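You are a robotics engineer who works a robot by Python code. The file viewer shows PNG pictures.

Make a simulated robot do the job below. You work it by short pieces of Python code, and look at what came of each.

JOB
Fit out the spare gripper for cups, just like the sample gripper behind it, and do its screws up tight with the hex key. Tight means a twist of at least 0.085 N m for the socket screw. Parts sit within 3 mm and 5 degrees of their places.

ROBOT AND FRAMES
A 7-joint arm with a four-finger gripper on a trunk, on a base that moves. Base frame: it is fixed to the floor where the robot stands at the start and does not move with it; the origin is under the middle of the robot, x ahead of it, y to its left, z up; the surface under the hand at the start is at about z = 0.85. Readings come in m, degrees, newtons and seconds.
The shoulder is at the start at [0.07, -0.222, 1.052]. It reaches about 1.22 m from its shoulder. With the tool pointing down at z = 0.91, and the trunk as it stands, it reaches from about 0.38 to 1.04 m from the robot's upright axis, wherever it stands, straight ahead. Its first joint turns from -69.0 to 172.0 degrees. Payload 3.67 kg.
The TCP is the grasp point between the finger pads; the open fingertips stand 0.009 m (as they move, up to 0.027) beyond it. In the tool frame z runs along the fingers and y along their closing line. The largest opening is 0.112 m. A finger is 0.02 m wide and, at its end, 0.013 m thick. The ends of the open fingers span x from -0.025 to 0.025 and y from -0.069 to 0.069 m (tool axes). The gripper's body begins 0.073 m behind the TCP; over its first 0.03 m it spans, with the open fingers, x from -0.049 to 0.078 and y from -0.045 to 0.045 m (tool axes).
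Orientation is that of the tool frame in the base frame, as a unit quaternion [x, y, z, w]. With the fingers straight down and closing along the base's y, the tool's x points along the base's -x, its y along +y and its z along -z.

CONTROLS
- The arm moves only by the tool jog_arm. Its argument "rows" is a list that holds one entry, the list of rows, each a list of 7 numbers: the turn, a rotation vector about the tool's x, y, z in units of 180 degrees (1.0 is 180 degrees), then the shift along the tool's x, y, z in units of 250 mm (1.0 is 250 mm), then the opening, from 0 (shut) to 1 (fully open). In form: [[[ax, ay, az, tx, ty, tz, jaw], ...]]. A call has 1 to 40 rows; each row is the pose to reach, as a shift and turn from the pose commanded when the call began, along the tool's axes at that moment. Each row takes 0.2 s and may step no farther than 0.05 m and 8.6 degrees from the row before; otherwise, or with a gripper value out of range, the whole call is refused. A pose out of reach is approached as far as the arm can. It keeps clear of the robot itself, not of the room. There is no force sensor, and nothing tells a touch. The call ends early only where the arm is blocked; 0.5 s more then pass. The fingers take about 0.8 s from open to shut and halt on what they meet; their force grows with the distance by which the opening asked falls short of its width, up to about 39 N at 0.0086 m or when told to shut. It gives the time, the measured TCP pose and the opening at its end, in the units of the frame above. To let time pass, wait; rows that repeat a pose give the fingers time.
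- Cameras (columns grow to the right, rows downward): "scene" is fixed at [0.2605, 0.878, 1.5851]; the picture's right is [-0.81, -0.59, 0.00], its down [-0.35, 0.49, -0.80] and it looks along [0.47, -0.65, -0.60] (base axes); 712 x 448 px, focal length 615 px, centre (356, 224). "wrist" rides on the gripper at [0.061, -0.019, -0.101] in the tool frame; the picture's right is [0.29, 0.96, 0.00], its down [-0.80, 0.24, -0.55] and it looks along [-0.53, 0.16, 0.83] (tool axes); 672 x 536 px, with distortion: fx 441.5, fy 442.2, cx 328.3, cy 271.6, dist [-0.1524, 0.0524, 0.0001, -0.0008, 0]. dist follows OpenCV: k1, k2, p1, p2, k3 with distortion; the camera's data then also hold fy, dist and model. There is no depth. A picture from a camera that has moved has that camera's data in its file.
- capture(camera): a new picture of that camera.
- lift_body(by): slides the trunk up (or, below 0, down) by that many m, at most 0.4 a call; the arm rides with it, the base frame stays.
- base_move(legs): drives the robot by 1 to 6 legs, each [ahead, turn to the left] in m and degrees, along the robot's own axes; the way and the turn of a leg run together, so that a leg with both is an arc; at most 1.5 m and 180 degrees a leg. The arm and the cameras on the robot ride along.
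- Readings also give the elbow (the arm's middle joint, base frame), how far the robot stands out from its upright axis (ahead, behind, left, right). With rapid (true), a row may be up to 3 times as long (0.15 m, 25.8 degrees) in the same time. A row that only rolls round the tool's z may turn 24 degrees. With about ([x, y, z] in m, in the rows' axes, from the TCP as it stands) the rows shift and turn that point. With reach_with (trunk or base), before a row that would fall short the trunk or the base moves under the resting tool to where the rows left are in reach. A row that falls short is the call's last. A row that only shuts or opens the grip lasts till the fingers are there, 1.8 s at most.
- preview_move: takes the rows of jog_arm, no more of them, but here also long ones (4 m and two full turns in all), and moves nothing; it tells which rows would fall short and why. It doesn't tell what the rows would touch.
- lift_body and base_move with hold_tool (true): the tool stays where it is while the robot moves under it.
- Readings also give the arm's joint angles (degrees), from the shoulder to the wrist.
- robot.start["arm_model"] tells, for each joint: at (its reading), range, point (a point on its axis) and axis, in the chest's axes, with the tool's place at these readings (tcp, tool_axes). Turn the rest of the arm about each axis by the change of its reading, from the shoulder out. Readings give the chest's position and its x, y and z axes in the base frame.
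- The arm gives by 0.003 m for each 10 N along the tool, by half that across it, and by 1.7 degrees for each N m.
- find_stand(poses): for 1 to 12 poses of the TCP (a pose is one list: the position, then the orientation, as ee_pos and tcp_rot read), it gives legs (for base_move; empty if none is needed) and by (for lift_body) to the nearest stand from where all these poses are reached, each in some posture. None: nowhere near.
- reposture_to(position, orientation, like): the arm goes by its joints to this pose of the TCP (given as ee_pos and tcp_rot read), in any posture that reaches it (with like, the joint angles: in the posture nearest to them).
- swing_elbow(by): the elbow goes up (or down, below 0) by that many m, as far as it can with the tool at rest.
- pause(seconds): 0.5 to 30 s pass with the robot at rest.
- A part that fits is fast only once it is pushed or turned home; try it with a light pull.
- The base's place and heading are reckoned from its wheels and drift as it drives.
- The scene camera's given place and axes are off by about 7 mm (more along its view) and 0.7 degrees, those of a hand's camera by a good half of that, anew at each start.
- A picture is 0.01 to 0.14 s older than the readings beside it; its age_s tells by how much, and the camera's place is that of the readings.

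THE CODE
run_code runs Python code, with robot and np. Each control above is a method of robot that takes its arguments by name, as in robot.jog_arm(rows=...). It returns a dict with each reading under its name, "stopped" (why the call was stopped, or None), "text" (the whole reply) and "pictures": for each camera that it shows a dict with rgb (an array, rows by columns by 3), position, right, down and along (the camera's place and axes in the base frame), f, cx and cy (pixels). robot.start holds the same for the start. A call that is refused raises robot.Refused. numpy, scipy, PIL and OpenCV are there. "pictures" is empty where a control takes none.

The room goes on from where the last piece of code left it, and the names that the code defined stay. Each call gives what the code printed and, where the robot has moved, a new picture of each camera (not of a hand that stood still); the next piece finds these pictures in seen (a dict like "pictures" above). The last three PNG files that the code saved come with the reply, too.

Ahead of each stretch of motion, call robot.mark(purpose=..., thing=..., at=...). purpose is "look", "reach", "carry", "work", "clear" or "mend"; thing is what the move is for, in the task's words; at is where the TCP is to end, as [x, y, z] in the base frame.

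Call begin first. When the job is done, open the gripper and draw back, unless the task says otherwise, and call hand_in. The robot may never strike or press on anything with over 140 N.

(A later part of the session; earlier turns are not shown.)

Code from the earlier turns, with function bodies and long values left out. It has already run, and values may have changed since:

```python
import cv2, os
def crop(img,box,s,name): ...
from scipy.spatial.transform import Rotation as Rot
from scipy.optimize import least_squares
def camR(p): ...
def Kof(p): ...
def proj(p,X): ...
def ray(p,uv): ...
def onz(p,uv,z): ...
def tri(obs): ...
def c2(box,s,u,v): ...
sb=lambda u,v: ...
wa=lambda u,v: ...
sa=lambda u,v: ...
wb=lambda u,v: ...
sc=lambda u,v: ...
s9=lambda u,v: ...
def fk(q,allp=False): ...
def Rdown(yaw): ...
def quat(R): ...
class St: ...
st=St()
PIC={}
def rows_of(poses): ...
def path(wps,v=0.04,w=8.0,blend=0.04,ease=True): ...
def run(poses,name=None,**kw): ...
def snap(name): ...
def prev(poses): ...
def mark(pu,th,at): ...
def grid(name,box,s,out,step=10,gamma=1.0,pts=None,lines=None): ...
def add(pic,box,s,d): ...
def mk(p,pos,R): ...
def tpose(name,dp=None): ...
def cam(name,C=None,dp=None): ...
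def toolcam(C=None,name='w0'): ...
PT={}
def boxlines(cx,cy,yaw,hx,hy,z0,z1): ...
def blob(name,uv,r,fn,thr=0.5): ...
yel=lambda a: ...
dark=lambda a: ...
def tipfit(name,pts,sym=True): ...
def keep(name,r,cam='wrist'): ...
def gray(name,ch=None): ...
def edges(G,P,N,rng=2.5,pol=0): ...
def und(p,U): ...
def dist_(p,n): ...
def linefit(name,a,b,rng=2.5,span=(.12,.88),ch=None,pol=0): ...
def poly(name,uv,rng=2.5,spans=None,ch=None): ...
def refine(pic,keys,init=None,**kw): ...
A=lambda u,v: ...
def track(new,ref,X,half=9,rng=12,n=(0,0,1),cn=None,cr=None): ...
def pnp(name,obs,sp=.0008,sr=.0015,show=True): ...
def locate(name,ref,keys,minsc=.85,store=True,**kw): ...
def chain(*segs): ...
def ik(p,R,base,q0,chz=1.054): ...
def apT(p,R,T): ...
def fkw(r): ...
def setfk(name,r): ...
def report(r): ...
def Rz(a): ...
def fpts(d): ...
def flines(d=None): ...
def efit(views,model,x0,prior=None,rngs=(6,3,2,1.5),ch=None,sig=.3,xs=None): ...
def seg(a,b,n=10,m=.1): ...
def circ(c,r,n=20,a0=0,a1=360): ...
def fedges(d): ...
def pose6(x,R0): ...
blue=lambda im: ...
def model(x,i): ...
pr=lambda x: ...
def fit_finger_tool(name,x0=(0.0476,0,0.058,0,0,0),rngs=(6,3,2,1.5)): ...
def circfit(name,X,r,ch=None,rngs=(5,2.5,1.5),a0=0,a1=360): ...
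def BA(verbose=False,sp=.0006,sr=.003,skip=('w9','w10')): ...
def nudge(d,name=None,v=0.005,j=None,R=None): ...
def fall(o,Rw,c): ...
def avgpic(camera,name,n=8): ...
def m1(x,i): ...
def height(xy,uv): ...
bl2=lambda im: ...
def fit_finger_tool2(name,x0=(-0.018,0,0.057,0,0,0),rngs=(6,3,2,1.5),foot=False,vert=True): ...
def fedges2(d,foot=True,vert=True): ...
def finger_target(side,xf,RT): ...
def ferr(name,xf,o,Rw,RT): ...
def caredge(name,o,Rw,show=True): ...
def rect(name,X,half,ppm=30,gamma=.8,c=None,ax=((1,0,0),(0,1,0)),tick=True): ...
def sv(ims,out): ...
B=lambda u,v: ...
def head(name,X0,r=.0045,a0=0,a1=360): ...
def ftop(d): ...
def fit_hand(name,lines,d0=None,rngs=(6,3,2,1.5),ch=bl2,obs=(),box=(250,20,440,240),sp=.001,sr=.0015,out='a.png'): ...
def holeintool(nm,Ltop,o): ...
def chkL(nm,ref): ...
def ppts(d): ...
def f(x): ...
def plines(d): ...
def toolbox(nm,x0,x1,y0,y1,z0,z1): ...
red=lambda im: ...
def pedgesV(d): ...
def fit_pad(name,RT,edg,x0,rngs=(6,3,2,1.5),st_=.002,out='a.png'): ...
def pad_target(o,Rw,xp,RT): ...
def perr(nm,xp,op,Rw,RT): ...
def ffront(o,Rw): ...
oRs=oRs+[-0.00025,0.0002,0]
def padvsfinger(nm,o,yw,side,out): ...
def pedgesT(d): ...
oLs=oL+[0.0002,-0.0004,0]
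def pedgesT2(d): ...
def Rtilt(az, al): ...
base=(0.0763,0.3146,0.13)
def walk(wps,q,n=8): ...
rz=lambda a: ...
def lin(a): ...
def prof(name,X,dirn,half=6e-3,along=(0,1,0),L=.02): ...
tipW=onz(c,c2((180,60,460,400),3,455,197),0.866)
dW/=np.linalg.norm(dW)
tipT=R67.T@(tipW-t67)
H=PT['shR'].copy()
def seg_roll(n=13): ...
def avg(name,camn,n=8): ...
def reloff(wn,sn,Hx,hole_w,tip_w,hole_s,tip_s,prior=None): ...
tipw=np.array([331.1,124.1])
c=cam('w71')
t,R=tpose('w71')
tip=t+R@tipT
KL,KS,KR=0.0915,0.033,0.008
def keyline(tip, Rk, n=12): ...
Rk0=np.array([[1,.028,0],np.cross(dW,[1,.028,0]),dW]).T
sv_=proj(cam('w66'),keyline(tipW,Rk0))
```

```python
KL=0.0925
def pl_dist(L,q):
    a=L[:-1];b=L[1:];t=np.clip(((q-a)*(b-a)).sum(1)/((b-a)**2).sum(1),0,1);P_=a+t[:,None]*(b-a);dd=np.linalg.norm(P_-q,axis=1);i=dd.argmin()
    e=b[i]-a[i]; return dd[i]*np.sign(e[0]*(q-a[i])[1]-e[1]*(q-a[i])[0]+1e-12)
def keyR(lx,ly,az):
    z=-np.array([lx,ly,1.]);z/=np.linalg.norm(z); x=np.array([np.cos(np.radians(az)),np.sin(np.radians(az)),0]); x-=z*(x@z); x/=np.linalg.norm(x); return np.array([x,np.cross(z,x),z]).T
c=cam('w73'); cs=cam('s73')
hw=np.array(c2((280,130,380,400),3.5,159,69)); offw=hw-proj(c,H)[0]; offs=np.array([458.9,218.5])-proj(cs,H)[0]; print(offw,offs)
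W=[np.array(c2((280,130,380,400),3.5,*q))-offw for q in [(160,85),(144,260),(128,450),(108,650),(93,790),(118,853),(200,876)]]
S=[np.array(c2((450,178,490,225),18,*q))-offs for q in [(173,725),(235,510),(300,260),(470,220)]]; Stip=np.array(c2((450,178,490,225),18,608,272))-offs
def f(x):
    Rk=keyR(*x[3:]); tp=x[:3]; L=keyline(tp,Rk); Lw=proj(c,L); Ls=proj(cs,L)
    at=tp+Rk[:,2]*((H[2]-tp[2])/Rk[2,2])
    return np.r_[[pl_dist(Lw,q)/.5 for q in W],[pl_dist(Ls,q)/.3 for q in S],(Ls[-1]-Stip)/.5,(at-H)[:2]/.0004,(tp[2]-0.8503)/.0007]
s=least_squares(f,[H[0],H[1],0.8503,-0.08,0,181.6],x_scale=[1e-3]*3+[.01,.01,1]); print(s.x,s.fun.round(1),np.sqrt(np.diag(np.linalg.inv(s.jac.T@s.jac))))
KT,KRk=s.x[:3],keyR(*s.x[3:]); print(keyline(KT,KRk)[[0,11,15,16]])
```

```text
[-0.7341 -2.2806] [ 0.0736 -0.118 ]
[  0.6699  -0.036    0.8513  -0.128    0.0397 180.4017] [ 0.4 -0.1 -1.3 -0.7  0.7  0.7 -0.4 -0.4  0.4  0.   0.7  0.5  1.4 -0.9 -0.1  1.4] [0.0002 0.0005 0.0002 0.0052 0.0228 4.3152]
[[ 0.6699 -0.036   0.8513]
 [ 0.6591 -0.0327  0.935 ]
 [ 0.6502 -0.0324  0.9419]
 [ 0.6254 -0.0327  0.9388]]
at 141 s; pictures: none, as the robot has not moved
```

```python
KRk=keyR(-0.128,0.015,181.0); KT=np.array([0.6699,-0.0358,0.8511])
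KIN=np.array([0.012,0,0.0985])
Rg=KRk.copy(); pg=KT-Rg@KIN; print(pg,Rg.round(3))
def minrot(a,b):
    v=np.cross(a,b); s_=np.linalg.norm(v); return v/max(s_,1e-12)*np.arctan2(s_,a@b)
def rollinterp(R0,R1,branch):
    rv=minrot(R0[:,2],R1[:,2]); M=(Rot.from_rotvec(rv).as_matrix()@R0).T@R1; phi=np.degrees(np.arctan2(M[1,0],M[0,0]))
    phi+=360*round((branch-phi)/360)
    return (lambda s_,u=None:Rot.from_rotvec(rv*s_).as_matrix()@R0@rz(phi*(s_ if u is None else u))),phi
def boxdist(P,lo,hi): return np.linalg.norm(np.maximum(np.maximum(np.array(lo)-P,P-np.array(hi)),0),axis=1).min()
def handclear(p,R,j,pts):
    P=(pts-p)@R; g=j*.112/2
    b=[((-.025,g,-.012),(.025,g+.016,.027)),((-.025,-g-.016,-.012),(.025,-g,.027)),((-.027,g,-.075),(.027,.05,-.012)),((-.027,-.05,-.075),(.027,-g,-.012)),((-.049,-.05,-.16),(.09,.05,-.073))]
    return min(boxdist(P,*x) for x in b)
def bez(Ps,u):
    Ps=[np.array(x,float) for x in Ps]
    while len(Ps)>1: Ps=[a+(b-a)*u for a,b in zip(Ps,Ps[1:])]
    return Ps[0]
Rf,phi=rollinterp(st.R,Rg,-270); print(phi)
p0=st.p.copy(); hov=pg-Rg[:,2]*0.032
n=19; w=np.ones(n); w[0]=w[-1]=.4; w[1]=w[-2]=.8; us=np.cumsum(w)/w.sum()
poses=[]
for u in us:
    ur=np.clip((u-0.10)/0.9,0,1)
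    poses.append((bez([p0,p0-st.R[:,2]*0.12,hov+[0,-0.005,0.035],hov],u),Rf(ur),0.28))
KP=keyline(KT,KRk,30); KP=np.r_[KP,np.linspace(KP[-2],KP[-1],8)]
print([round(handclear(*q,KP)*1e3) for q in poses]); print([round(q[0][2],3) for q in poses])
print([round(np.degrees(Rot.from_matrix(a[1].T@b[1]).magnitude())) for a,b in zip(poses,poses[1:])])
prev(poses)
```

```text
[ 0.6693 -0.0341  0.9503] [[-0.992 -0.017  0.127]
 [-0.019  1.    -0.015]
 [-0.127 -0.017 -0.992]]
-272.4878602320099
[9, 10, 17, 24, 26, 30, 32, 35, 36, 36, 35, 33, 31, 29, 26, 22, 19, 18, 19]
[np.float64(0.915), np.float64(0.926), np.float64(0.939), np.float64(0.95), np.float64(0.96), np.float64(0.969), np.float64(0.977), np.float64(0.983), np.float64(0.988), np.float64(0.993), np.float64(0.995), np.float64(0.997), np.float64(0.998), np.float64(0.997), np.float64(0.995), np.float64(0.993), np.float64(0.988), np.float64(0.984), np.float64(0.982)]
[0, 8, 18, 18, 18, 18, 18, 18, 18, 18, 18, 18, 18, 18, 18, 18, 14, 7]
would fall short: row 13, 14, 15, 16, 17, 18, 19 (row 13: joint 5, 7 at its end (1 is at the shoulder); short by 0.003 m and 85.0 degrees; another posture of the arm reaches the last pose; with reach_with the robot looks for a place from which the rows are in reach)
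at 141 s; pictures: scene, wrist
```

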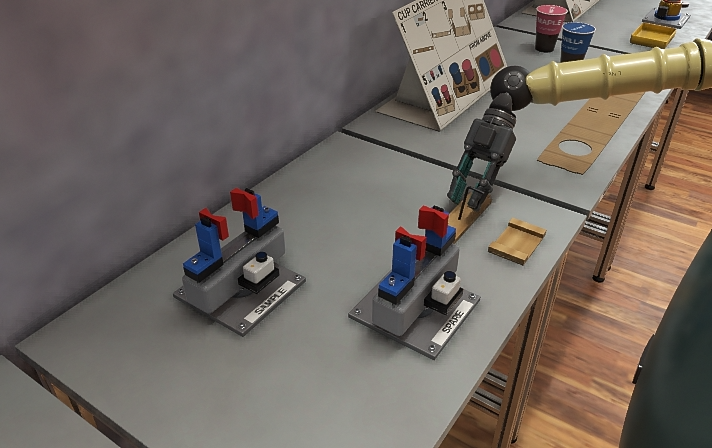

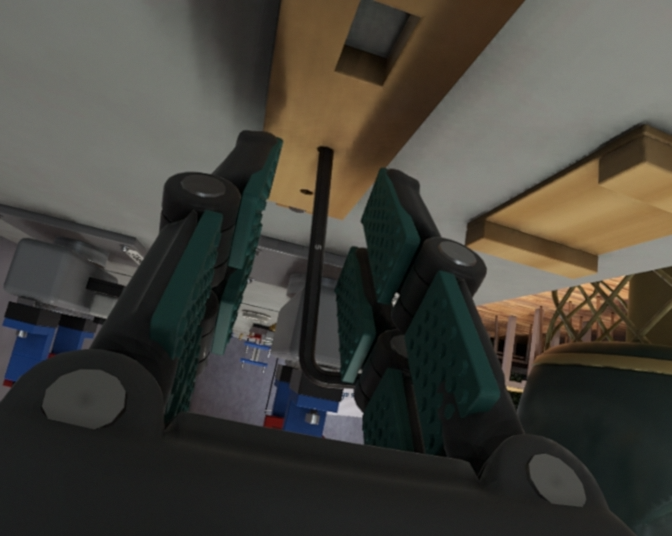

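```python
def rows_of(poses):
    out=[]; last=np.zeros(3)
    for p,R,j in poses:
        rv=Rot.from_matrix(st.R.T@R).as_rotvec()/np.pi; a=np.linalg.norm(rv)
        if a>1e-9:
            rv=min([rv/a*(a+2*k) for k in (-1,0,1)],key=lambda v:np.linalg.norm(v-last))
        last=rv; t=st.R.T@(np.array(p)-st.p)/0.25
        out.append([float(x) for x in (*rv,*t,np.clip(j,0,1))])
    return out
print(np.array(rows_of(poses)).round(2))
prev(poses)
q=np.radians(st.last['joint angles'])
for p_,R_,j_ in poses:
    q,e,el=ik(p_,R_,base,q,1.166)
print(np.degrees(q).round(),e,el)
```

```text
[[ 0.    0.    0.   -0.    0.   -0.03  0.28]
 [ 0.    0.    0.   -0.01  0.   -0.09  0.28]
 [ 0.    0.01 -0.04 -0.02  0.   -0.15  0.28]
 [-0.    0.02 -0.14 -0.03  0.   -0.2   0.28]
 [-0.01  0.04 -0.24 -0.05  0.   -0.23  0.28]
 [-0.02  0.06 -0.33 -0.08  0.   -0.26  0.28]
 [-0.04  0.07 -0.43 -0.1   0.   -0.28  0.28]
 [-0.06  0.08 -0.52 -0.13  0.   -0.29  0.28]
 [-0.09  0.09 -0.62 -0.16  0.01 -0.29  0.28]
 [-0.13  0.09 -0.71 -0.19  0.01 -0.28  0.28]
 [-0.17  0.08 -0.8  -0.21  0.01 -0.27  0.28]
 [-0.21  0.07 -0.89 -0.24  0.01 -0.26  0.28]
 [-0.27  0.04 -0.97 -0.26  0.01 -0.24  0.28]
 [-0.33  0.   -1.05 -0.28  0.01 -0.22  0.28]
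 [-0.39 -0.06 -1.13 -0.29  0.01 -0.2   0.28]
 [-0.46 -0.14 -1.19 -0.3   0.01 -0.17  0.28]
 [-0.54 -0.26 -1.23 -0.3   0.01 -0.15  0.28]
 [-0.6  -0.38 -1.24 -0.29  0.01 -0.13  0.28]
 [-0.62 -0.46 -1.24 -0.28  0.01 -0.13  0.28]]
every row is in reach
[ 101.   74.   82.  128.   88.   87. -127.] 4.5403207045658796e-07 [ 0.3239 -0.396   1.1954]
at 141 s; pictures: scene, wrist
```

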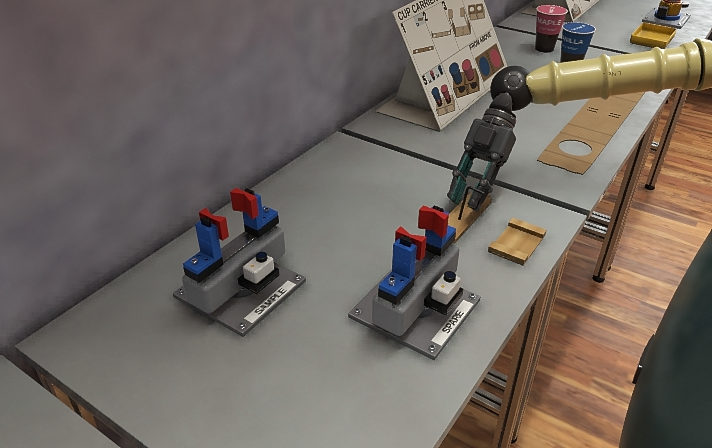

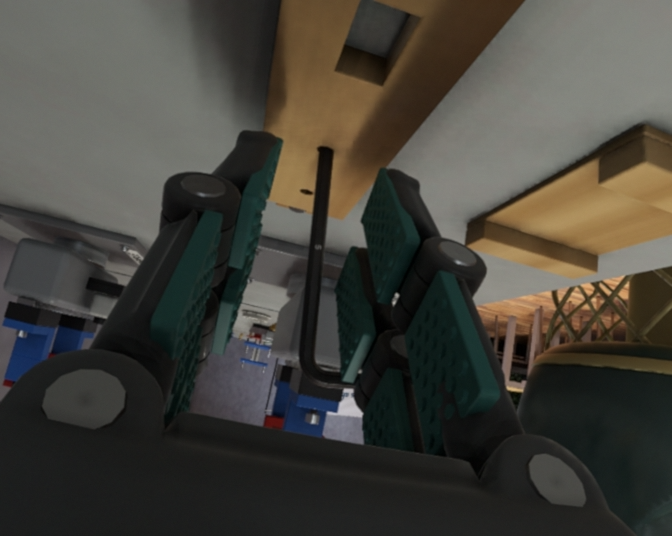

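```python
mark('reach','hex key',pg)
r=run(poses,'74',rapid=True)
c=cam('w74')
grid('w74',(230,60,430,260),4.5,'a.png',step=20,gamma=.7,lines=[proj(c,keyline(KT,KRk))],pts=proj(c,[H]))
```

```text
t 145.6 stop None cmd [ 0.6652 -0.0336  0.982 ] ee-cmd [ 1.3 -0.2  1.7] fk-cmd [ 1.9 -0.3  1. ] rot [ 0.04 -0.23  0.07] fkrot [ 0.07 -0.15  0.13] gap 0.0306 
   q [101.4, 73.2, 82.4, 126.8, 88.1, 86.9, -127.8] chest [0.0772, 0.3145, 1.1622] elbow [0.3283, -0.3935, 1.1929] [300.0, -40.0]
at 146 s; pictures: scene, wrist, a.png
```

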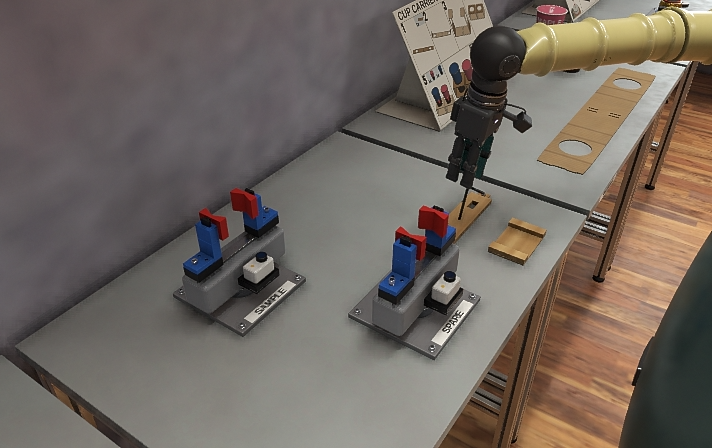

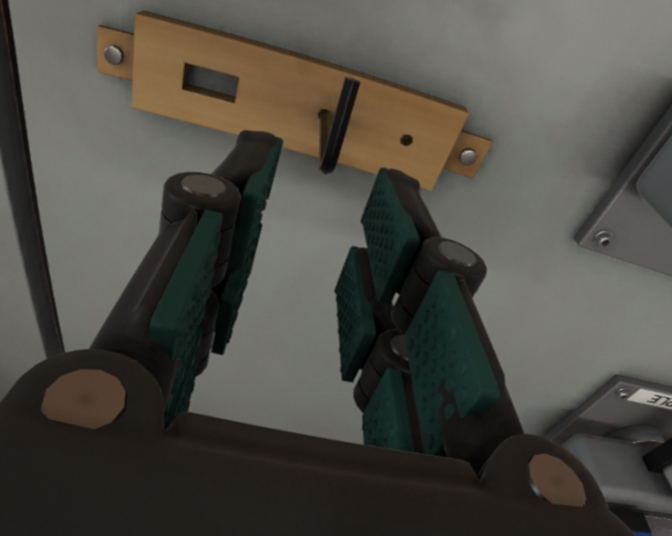

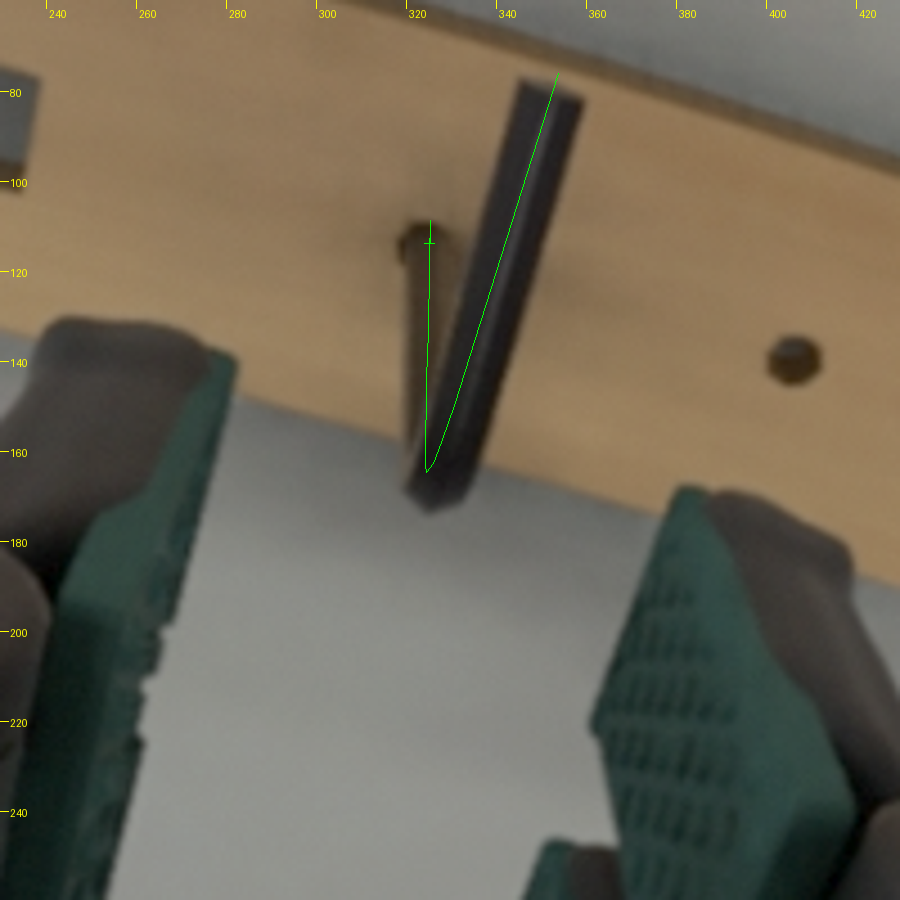

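```python
Rg=keyR(-0.122,0.022,181.0); KT2=KT+np.array([0,-0.0004,0]); pg=KT2-Rg@KIN-np.array([0.0008,0,0.0008]); print(pg)
poses=chain(lambda:path([(pg,Rg,0.15)],v=0.012),lambda:[(pg,Rg,0.0)])
r=run(poses,'75')
c=cam('w75'); t,R=tpose('w75')
grid('w75',(250,60,430,280),4.5,'a.png',step=20,gamma=.6,lines=[proj(c,keyline(t+R@KIN,R))],pts=proj(c,[H]))
grid('s75',(440,160,500,230),12,'b.png',step=10,gamma=.7,lines=[proj(cam('s75'),keyline(t+R@KIN,R))])
```

```text
[ 0.6691 -0.0338  0.9495]
t 147.1 stop None cmd [ 0.6691 -0.0338  0.9495] ee-cmd [1.3 0.2 1. ] fk-cmd [ 1.7 -0.3  1.8] rot [0.2  0.12 0.29] fkrot [0.33 0.04 0.11] gap 0.0051 
   q [99.7, 72.8, 80.2, 126.3, 85.8, 84.5, -127.7] chest [0.0774, 0.3149, 1.1622] elbow [0.3295, -0.3922, 1.1874] [300.0, -40.0]
at 147 s; pictures: scene, wrist, a.png, b.png
```

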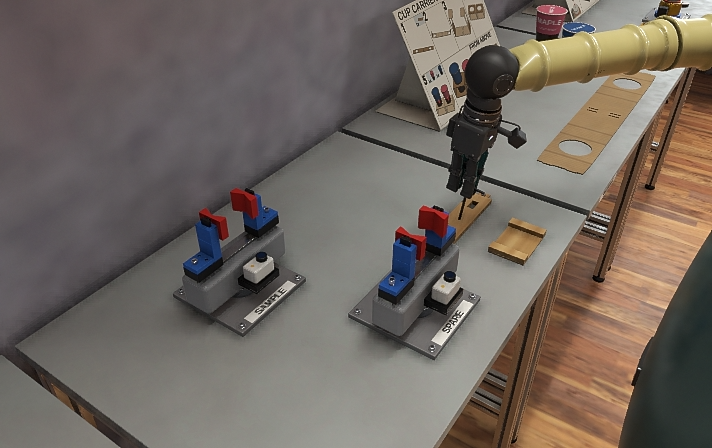

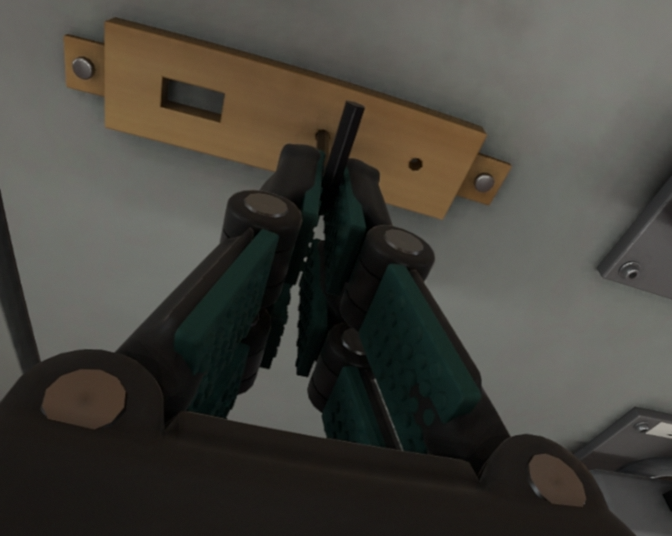

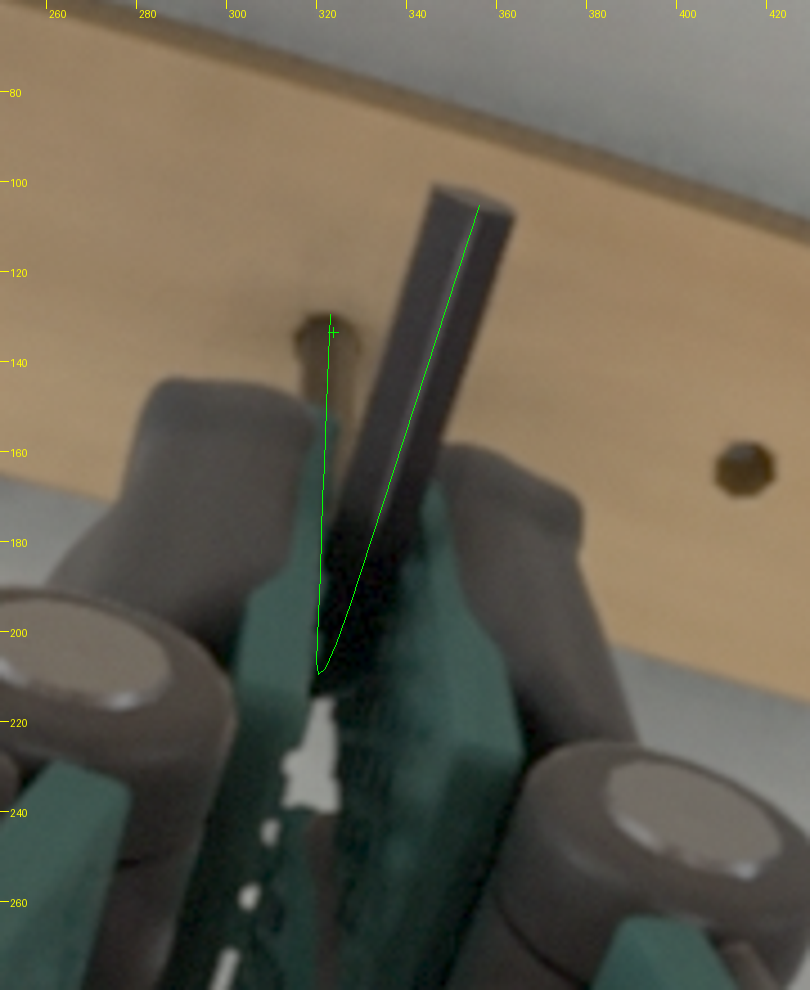

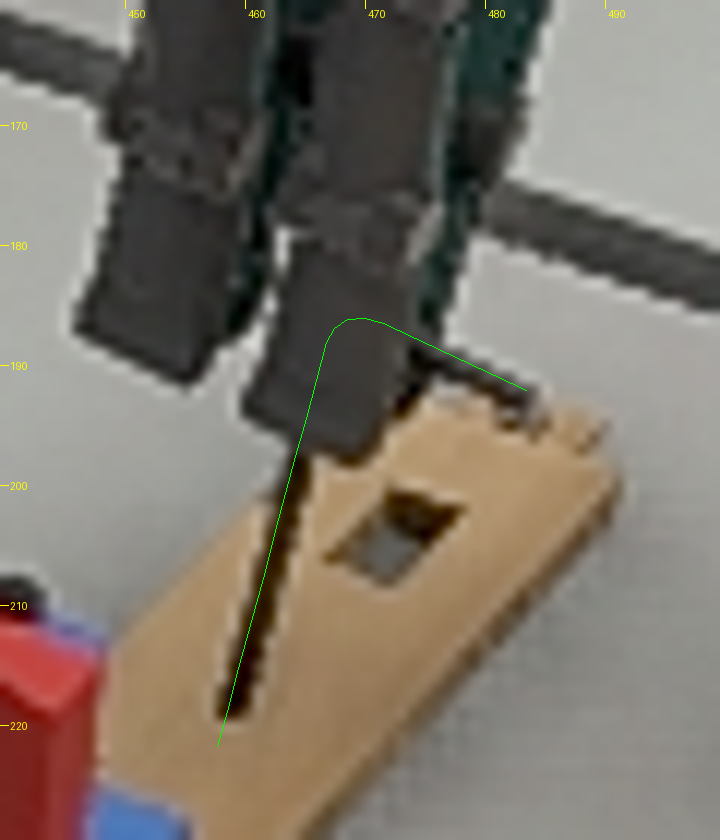

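```python
KIN=np.array([0.012,0,0.0995])
pReg,RReg=st.p.copy(),st.R.copy()
SR=np.array([oRs[0],oRs[1],0.976]); SL=np.array([oLs[0],oLs[1],0.976])
Rk=Rdown(181.6)
tcp=lambda tip,R:np.array(tip)-R@KIN
mark('carry','hex key',tcp(SR+[0,0,-0.003],Rk))
poses=chain(lambda:path([(st.p-st.R[:,2]*0.014,st.R,0)],v=0.007,ease=False),
            lambda:path([(tcp([0.655,0.0,0.975],Rk),Rk,0),(tcp([SR[0]+0.003,SR[1]-0.02,1.005],Rk),Rk,0),(tcp(SR+[0,0,0.007],Rk)-[0.001,0,0.001],Rk,0)],v=0.03,blend=0.05))
prev(poses)
r=run(poses,'76')
c=cam('w76'); t,R=tpose('w76'); tip=t+R@KIN
grid('w76',(285,80,365,170),10,'a.png',step=10,gamma=.6,pts=proj(c,[tip,SR]))
```

```text
every row is in reach
t 150.2 stop None cmd [0.6256 0.1358 1.0815] ee-cmd [ 0.3 -1.5  2.2] fk-cmd [ 1.5 -1.5  2. ] rot [ 0.04 -0.07 -0.01] fkrot [ 0.06 -0.03 -0.09] gap 0.0051 
   q [107.4, 55.1, 88.3, 127.8, 105.5, 93.8, -108.6] chest [0.077, 0.3143, 1.1663] elbow [0.4623, -0.3125, 1.2635] [330.0, -60.0]
at 150 s; pictures: scene, wrist, a.png
```

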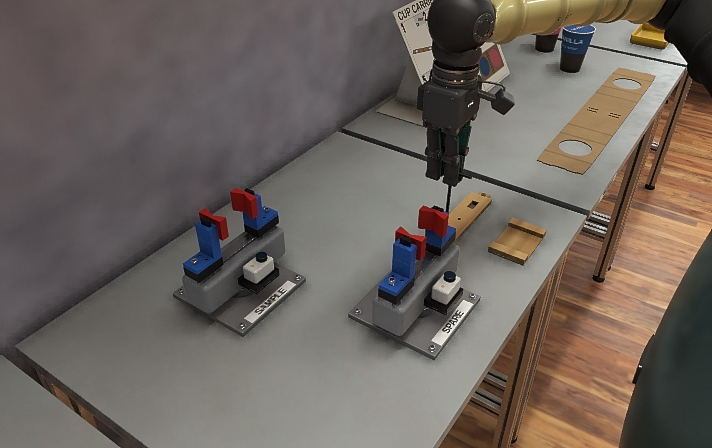

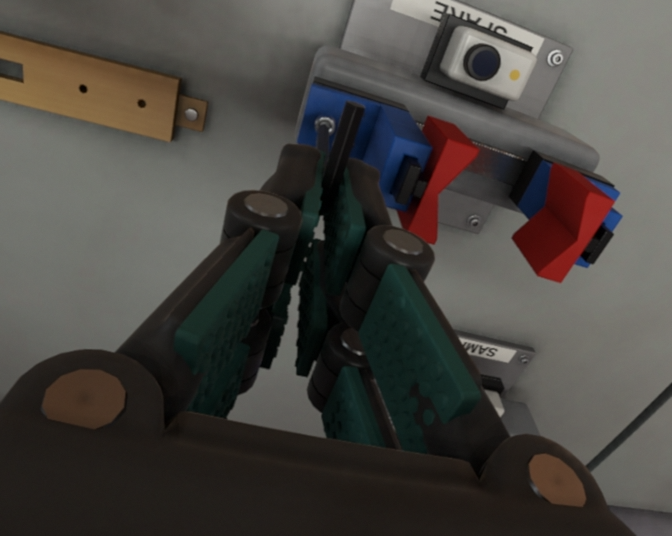

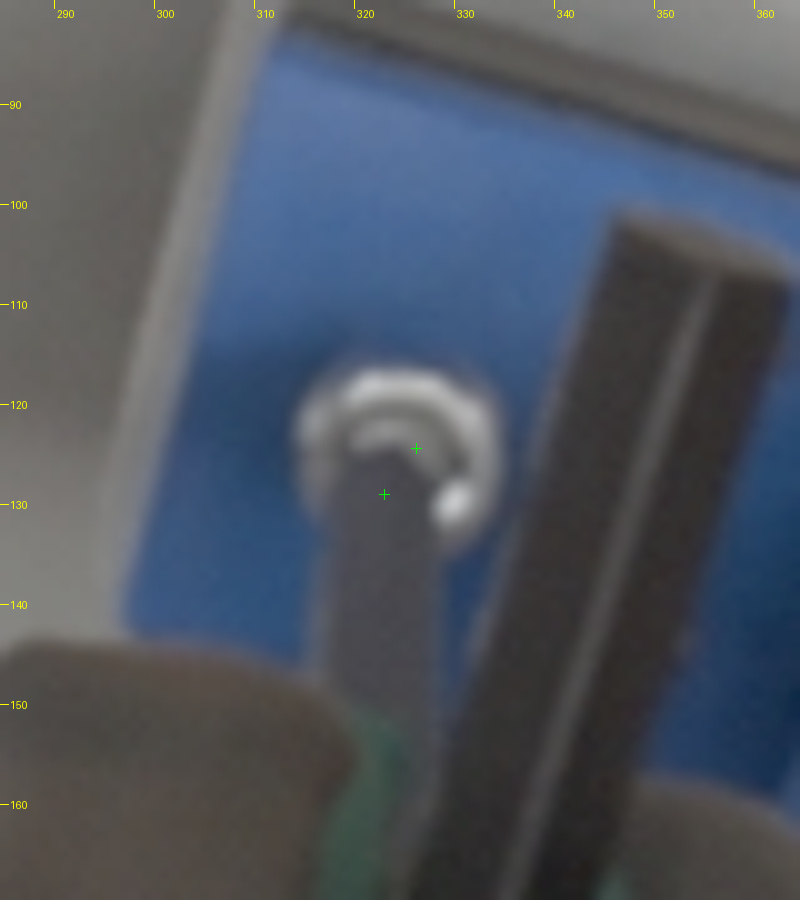

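```python
avg('w76','wrist',8)
def hexpts(X,az,r): return np.array([X+r*np.array([np.cos(a),np.sin(a),0]) for a in np.radians(az+np.arange(0,361,60))])
hc=onz(c,(324.2,125.6),0.976); tp=onz(c,(322.8,129.8),tip[2]); print(hc-SR,tp-tip,tp-hc)
grid('w76',(308,110,342,146),24,'a.png',step=5,gamma=.8,lines=[proj(c,hexpts(tp,1.6,.0028)),proj(c,circ(hc,.005,36)),proj(c,hexpts(hc,1.6,.0031))])
grid('w76',(308,110,342,146),24,'b.png',step=5,gamma=.8)
def enh(im):
    a=im.astype(float); lo,hi=np.percentile(a[100:-100,100:-100],[1,99.5]); return (np.clip((a-lo)/(hi-lo),0,1)**.7*255).astype(np.uint8)
sv([enh(rect(n,SR,0.007,ppm=30,gamma=1,tick=False)) for n in ['w37','w48','w57','w76']],'c.png')
```

```text
[ 0.0009 -0.0007  0.    ] [0.0004 0.     0.    ] [ 0.     -0.0006  0.008 ]
at 150 s; pictures: a.png, b.png, c.png
```

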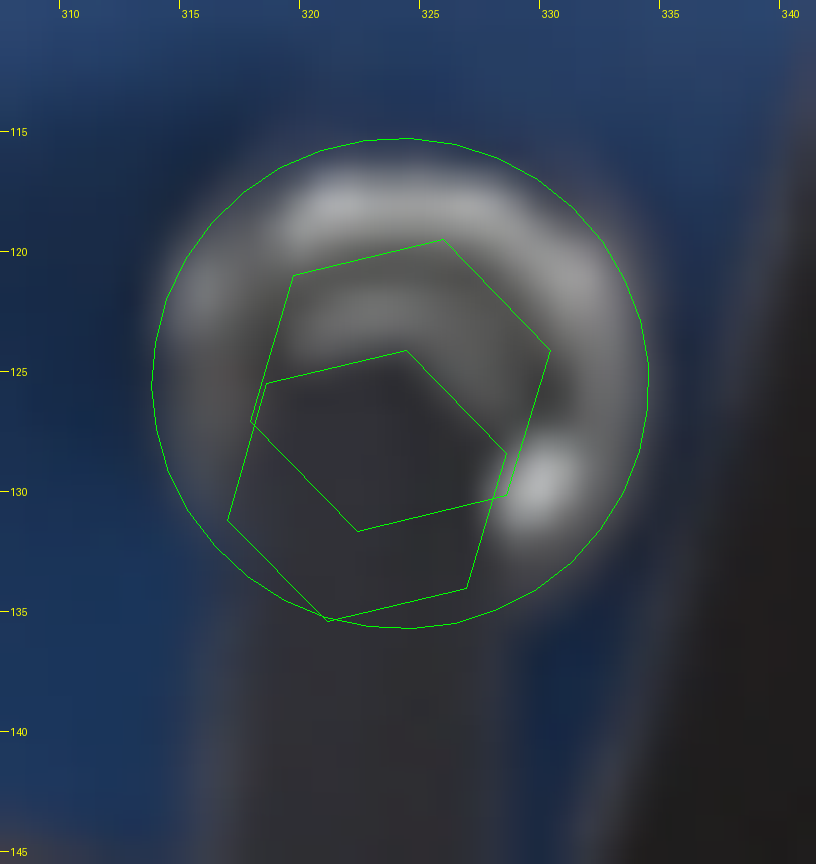

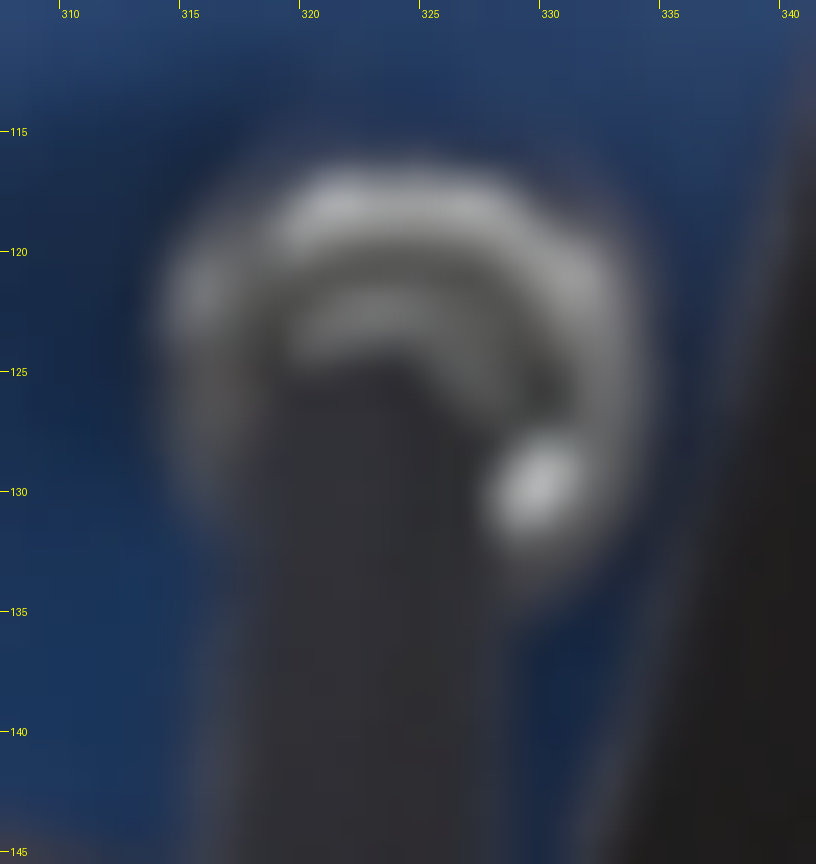

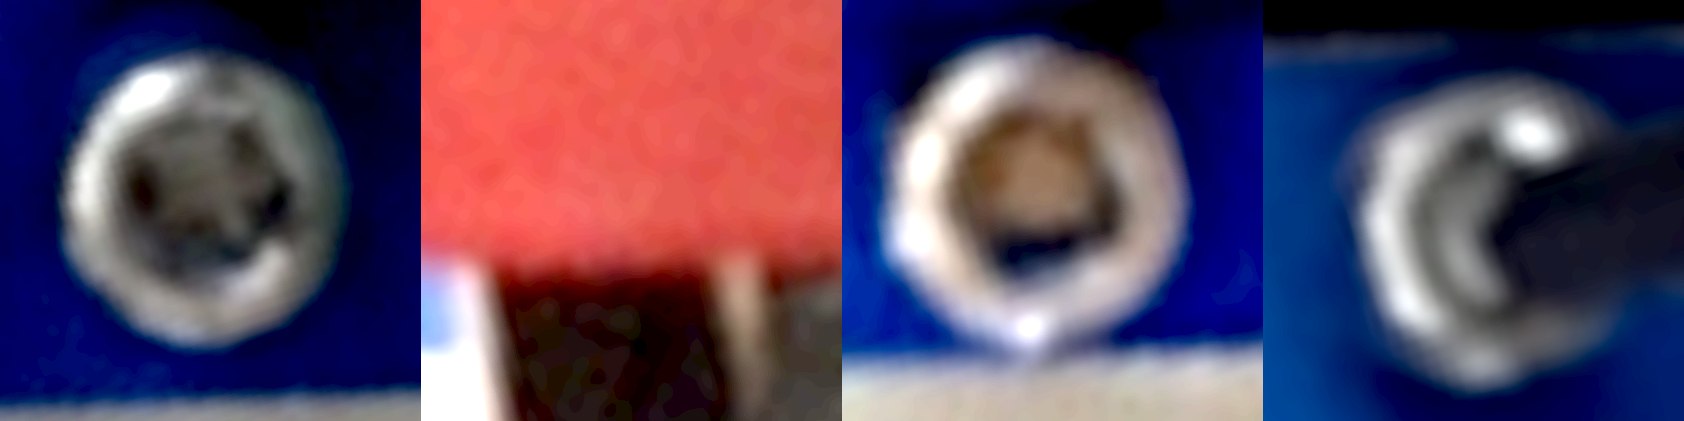

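```python
TIPW=np.array([322.8,129.8]); KIN=R.T@(tp-t); print(KIN)
r=nudge([0.2,0.65,-6.5],'77',v=0.004)
def headfit(name,S,show=True,out='a.png',uv=None):
    c=cam(name); t,R=tpose(name); tip=t+R@KIN
    u=proj(c,S)[0] if uv is None else np.array(uv)
    hc=onz(c,u,S[2])
    grid(name,(304,110,342,148),22,out,step=5,gamma=.8,lines=[proj(c,hexpts(tip,np.degrees(np.arctan2(R[1,0],R[0,0])),.0028)),proj(c,circ(hc,.005,36))],pts=[u])
    print('head px',u,'tip-head',((tip-hc)*1e3).round(2)); return tip-hc
avg('w77','wrist',4)
o,s_=track('w77','w76',PT['boltL']); print(o,s_,proj(cam('w77'),PT['boltL']))
headfit('w77',hc+[0.0002,0,0])
```

```text
[0.0116 0.     0.0995]
t 150.8 stop None cmd [0.6258 0.1364 1.075 ] ee-cmd [ 2.8 -0.7  2.1] fk-cmd [ 1.4 -0.3  3.3] rot [ 0.04 -0.07 -0.01] fkrot [ 0.03 -0.07  0.13] gap 0.0051 
   q [107.1, 55.0, 88.0, 128.0, 105.0, 93.4, -108.6] chest [0.0772, 0.3146, 1.1663] elbow [0.4606, -0.3115, 1.2611] [330.0, -60.0]
[562.3059  56.6044] 0.986732006072998 [[560.2289  57.3668]]
head px [320.5715 127.2708] tip-head [0.09 1.16 2.76]
at 151 s; pictures: scene, wrist, a.png
```

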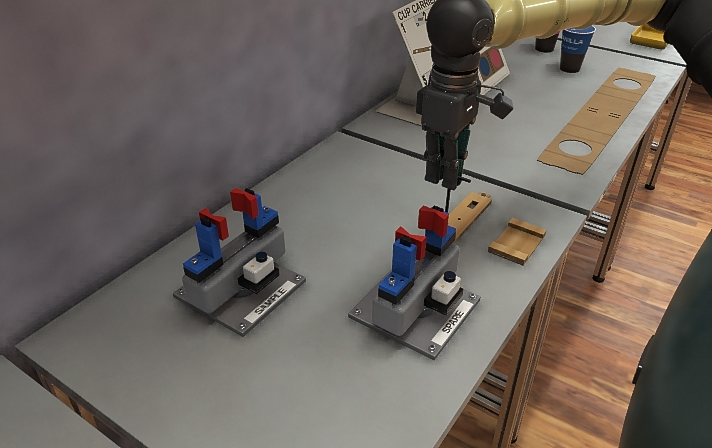

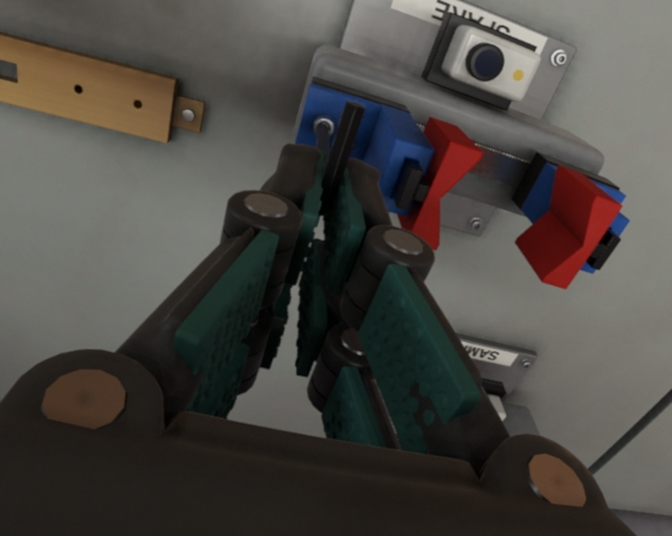

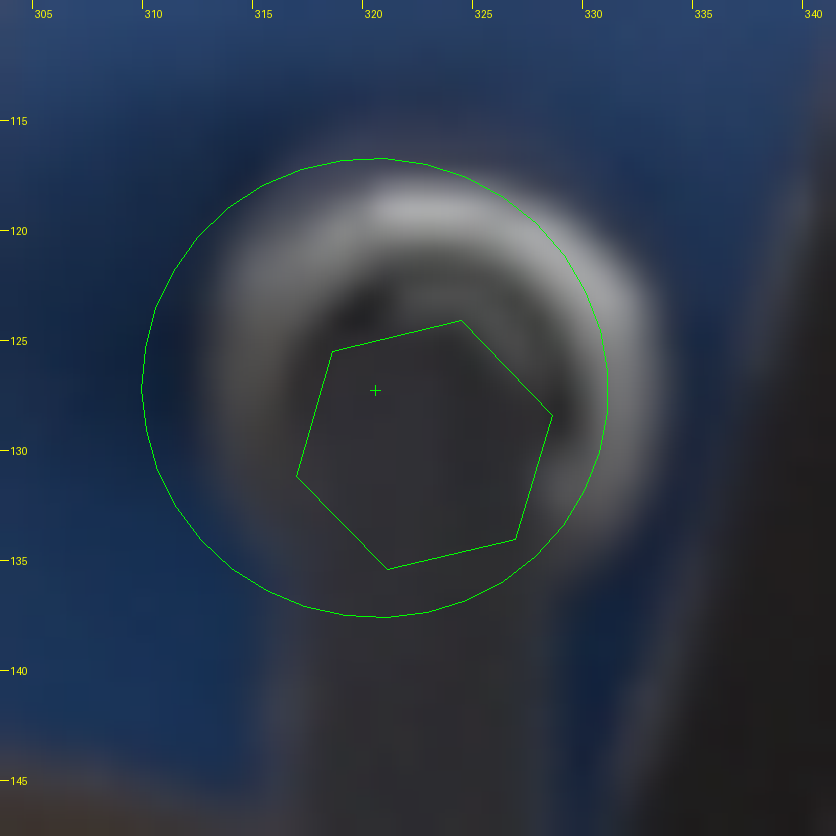

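```python
d=headfit('w77',SR,uv=(323.1,127.6))
p0=st.p.copy()
poses=[(p0+np.array(x)*1e-3,st.R,0.0) for x in ([-0.2,0,-1.8],[-0.2,0,-3.6],[-0.2,0,-5.6])]
r=run(poses,'78')
avg('w78','wrist',4)
headfit('w78',hc+[0.0002,0.0011,0])
```

```text
head px [323.1 127.6] tip-head [ 0.31 -0.02  2.76]
t 151.6 stop None cmd [0.6256 0.1364 1.0694] ee-cmd [ 1.1 -0.8  3.9] fk-cmd [ 1.4 -0.5  4.5] rot [ 0.04  0.05 -0.01] fkrot [ 0.14 -0.06  0.06] gap 0.0051 
   q [106.8, 55.1, 87.7, 128.1, 104.6, 93.0, -108.6] chest [0.0765, 0.3147, 1.1665] elbow [0.4581, -0.3082, 1.2601] [280.0, -60.0]
head px [322.4251 131.1014] tip-head [-0.2   0.1  -1.64]
at 152 s; pictures: scene, wrist, a.png
```

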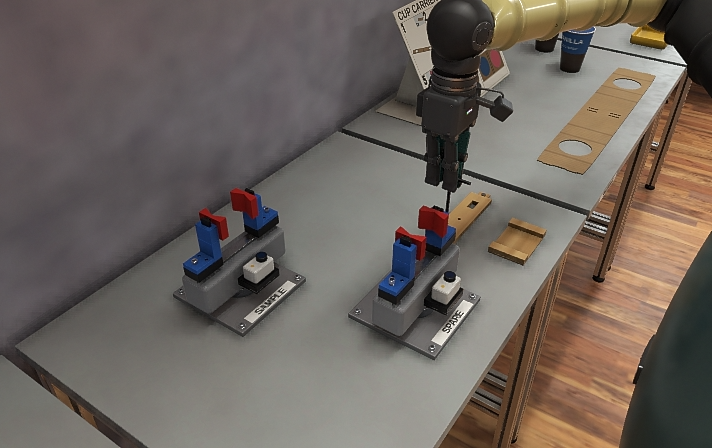

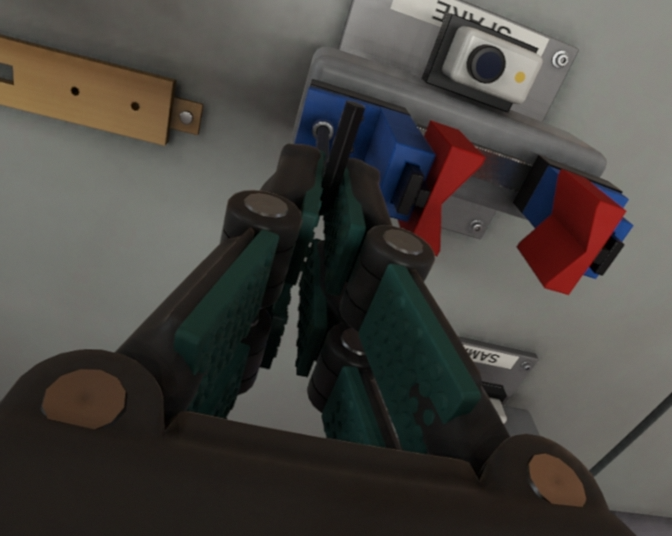

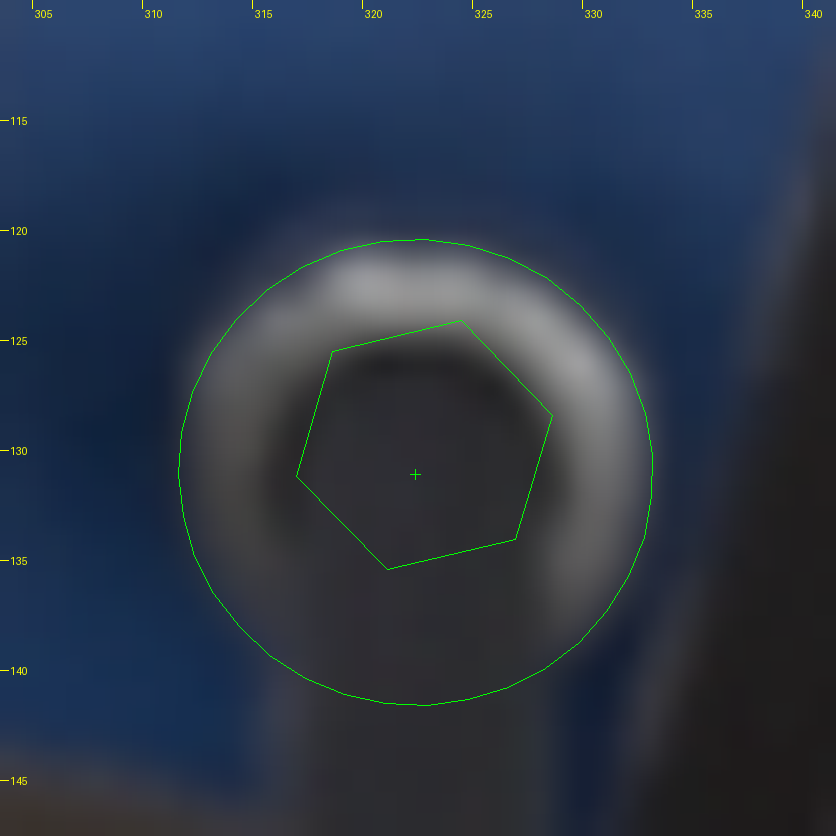

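```python
def azof(R): return np.degrees(np.arctan2(R[1,0],R[0,0]))
st.az=181.6
def roll(angs,dzs=None,name=None,**kw):
    """cumulative rolls (deg, + = clockwise from above) about the key's axis, with cumulative sink dzs (m)"""
    dzs=np.zeros(len(angs)) if dzs is None else dzs
    rows=[[0.,0.,float(a/180),0.,0.,float(d/.25),float(st.j)] for a,d in zip(angs,dzs)]
    ab=[float(KIN[0]),float(KIN[1]),0.0]
    r=robot.jog_arm(rows=[rows],about=ab,**kw)
    P=st.p+st.R@np.array(ab)+st.R[:,2]*dzs[-1]; st.R=st.R@rz(angs[-1]); st.p=P-st.R@np.array(ab); st.az-=angs[-1]; st.last=r
    if r['stopped']: print(r['text'])
    report(r)
    if name: snap(name)
    return r
def ramp(total,step):
    n=int(np.ceil(abs(total)/step+1-1e-9)); 
    if abs(total)<=step: return np.array([total])
    w=np.ones(n); w[0]=w[-1]=.5; return np.cumsum(w)/w.sum()*total
AX=st.p+st.R@KIN; print('cmd tip',AX)
mark('work','screw',tcp(AX,Rdown(-74.7)))
a=ramp(90,15)
try: r=roll(a,a/90*0.0006,'79')
except robot.Refused as e: print('refused',e)
```

```text
cmd tip [0.614  0.1361 0.9699]
refused row 2 steps farther than a row can; nothing moved
at 152 s; pictures: scene, wrist
```

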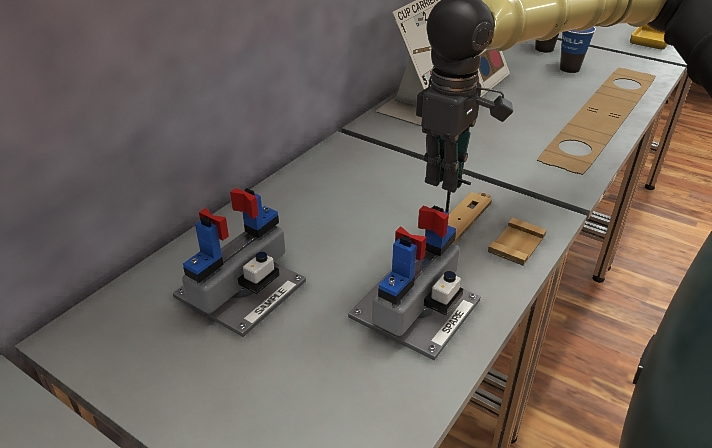

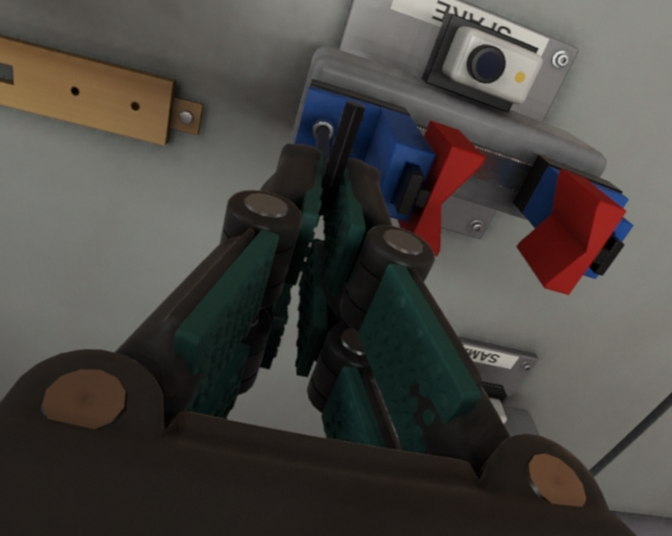

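```python
a=ramp(90,8.4)
r=roll(a,a/90*0.0006,'79')
avg('w79','wrist',4)
def keyview(name,ref='w78',out='b.png'):
    ims=[cv2.resize((255*(PIC[n]['rgb'][90:200,295:375]/255.)**.6).astype(np.uint8),None,fx=7,fy=7,interpolation=cv2.INTER_CUBIC) for n in (ref,name)]
    sv(ims,out)
keyview('w79')
```

```text
t 154.4 stop None cmd [0.6143 0.1245 1.0688] ee-cmd [1.3 0.2 4.9] fk-cmd [ 1.6 -0.   4.3] rot [-0.04 -0.03 -0.16] fkrot [-0.02 -0.16 -0.03] gap 0.0051 
   q [112.1, 56.7, 82.0, 129.7, 105.8, 90.5, -19.5] chest [0.0767, 0.315, 1.166] elbow [0.4371, -0.3233, 1.2801] [190.0, -150.0]
at 154 s; pictures: scene, wrist, b.png
```

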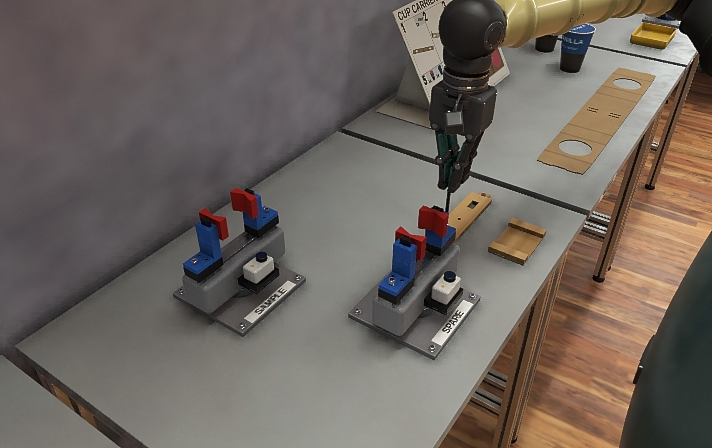

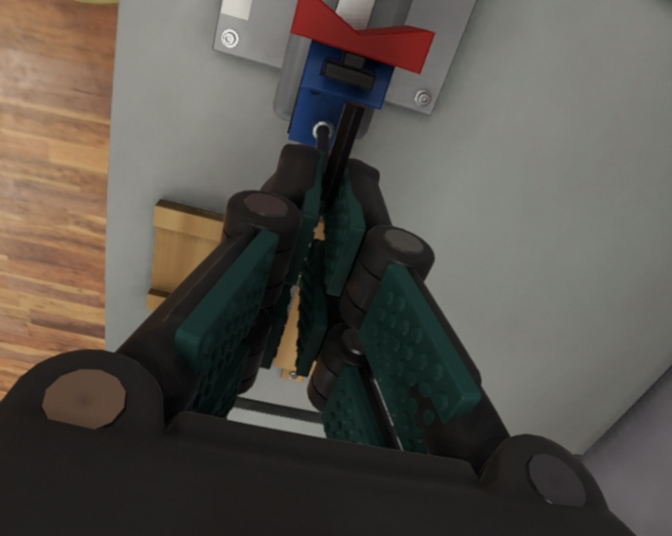

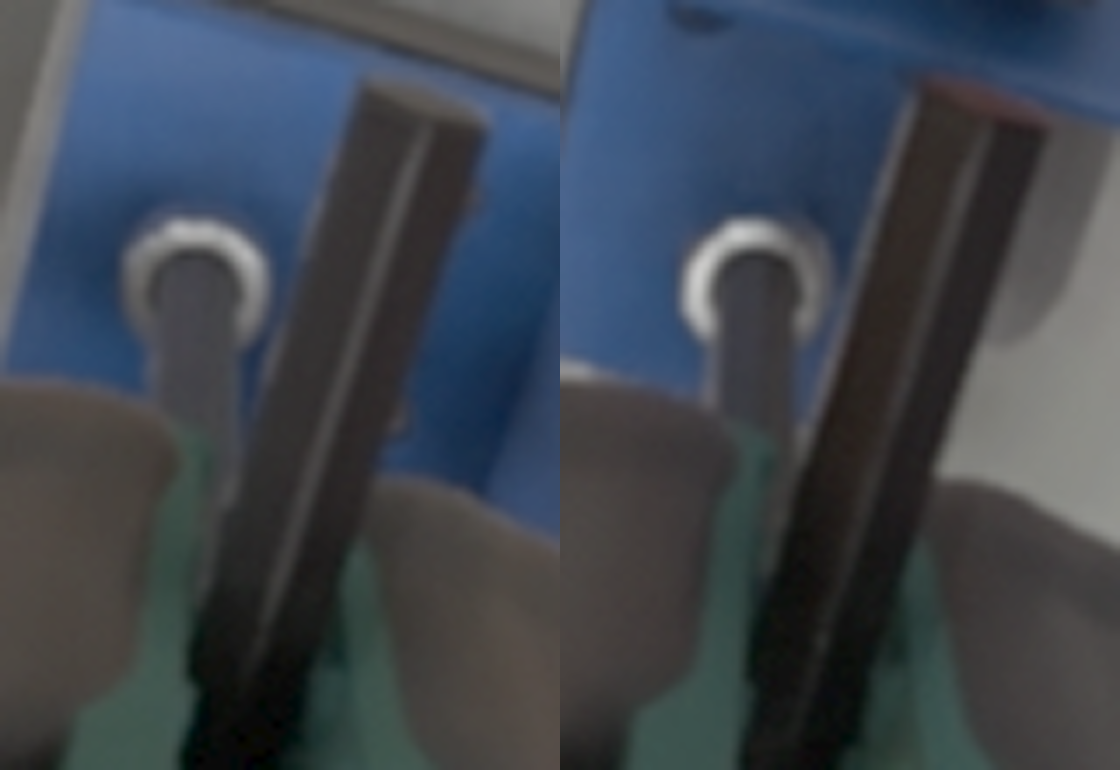

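```python
a=ramp(166.3,15)
r=roll(a,a/166.3*0.0007,'80',rapid=True)
avg('w80','wrist',4); keyview('w80')
for n in ['w78','w79','w80']: print(n,tpose(n)[0]+tpose(n)[1]@KIN)
```

```text
t 157.3 stop None cmd [0.611  0.1473 1.0681] ee-cmd [ 1.7 -0.5  4.3] fk-cmd [0.7 0.2 5.3] rot [-0.03 -0.04  0.21] fkrot [-0.15 -0.04  0.18] gap 0.0051 
   q [123.5, 52.2, 68.9, 129.9, 109.2, 82.4, 147.0] chest [0.0764, 0.3147, 1.1676] elbow [0.441, -0.2984, 1.3463] [70.0, -320.0]
w78 [0.6155 0.1359 0.9744]
w79 [0.6158 0.1361 0.9736]
w80 [0.6149 0.1361 0.9739]
at 157 s; pictures: scene, wrist, b.png
```

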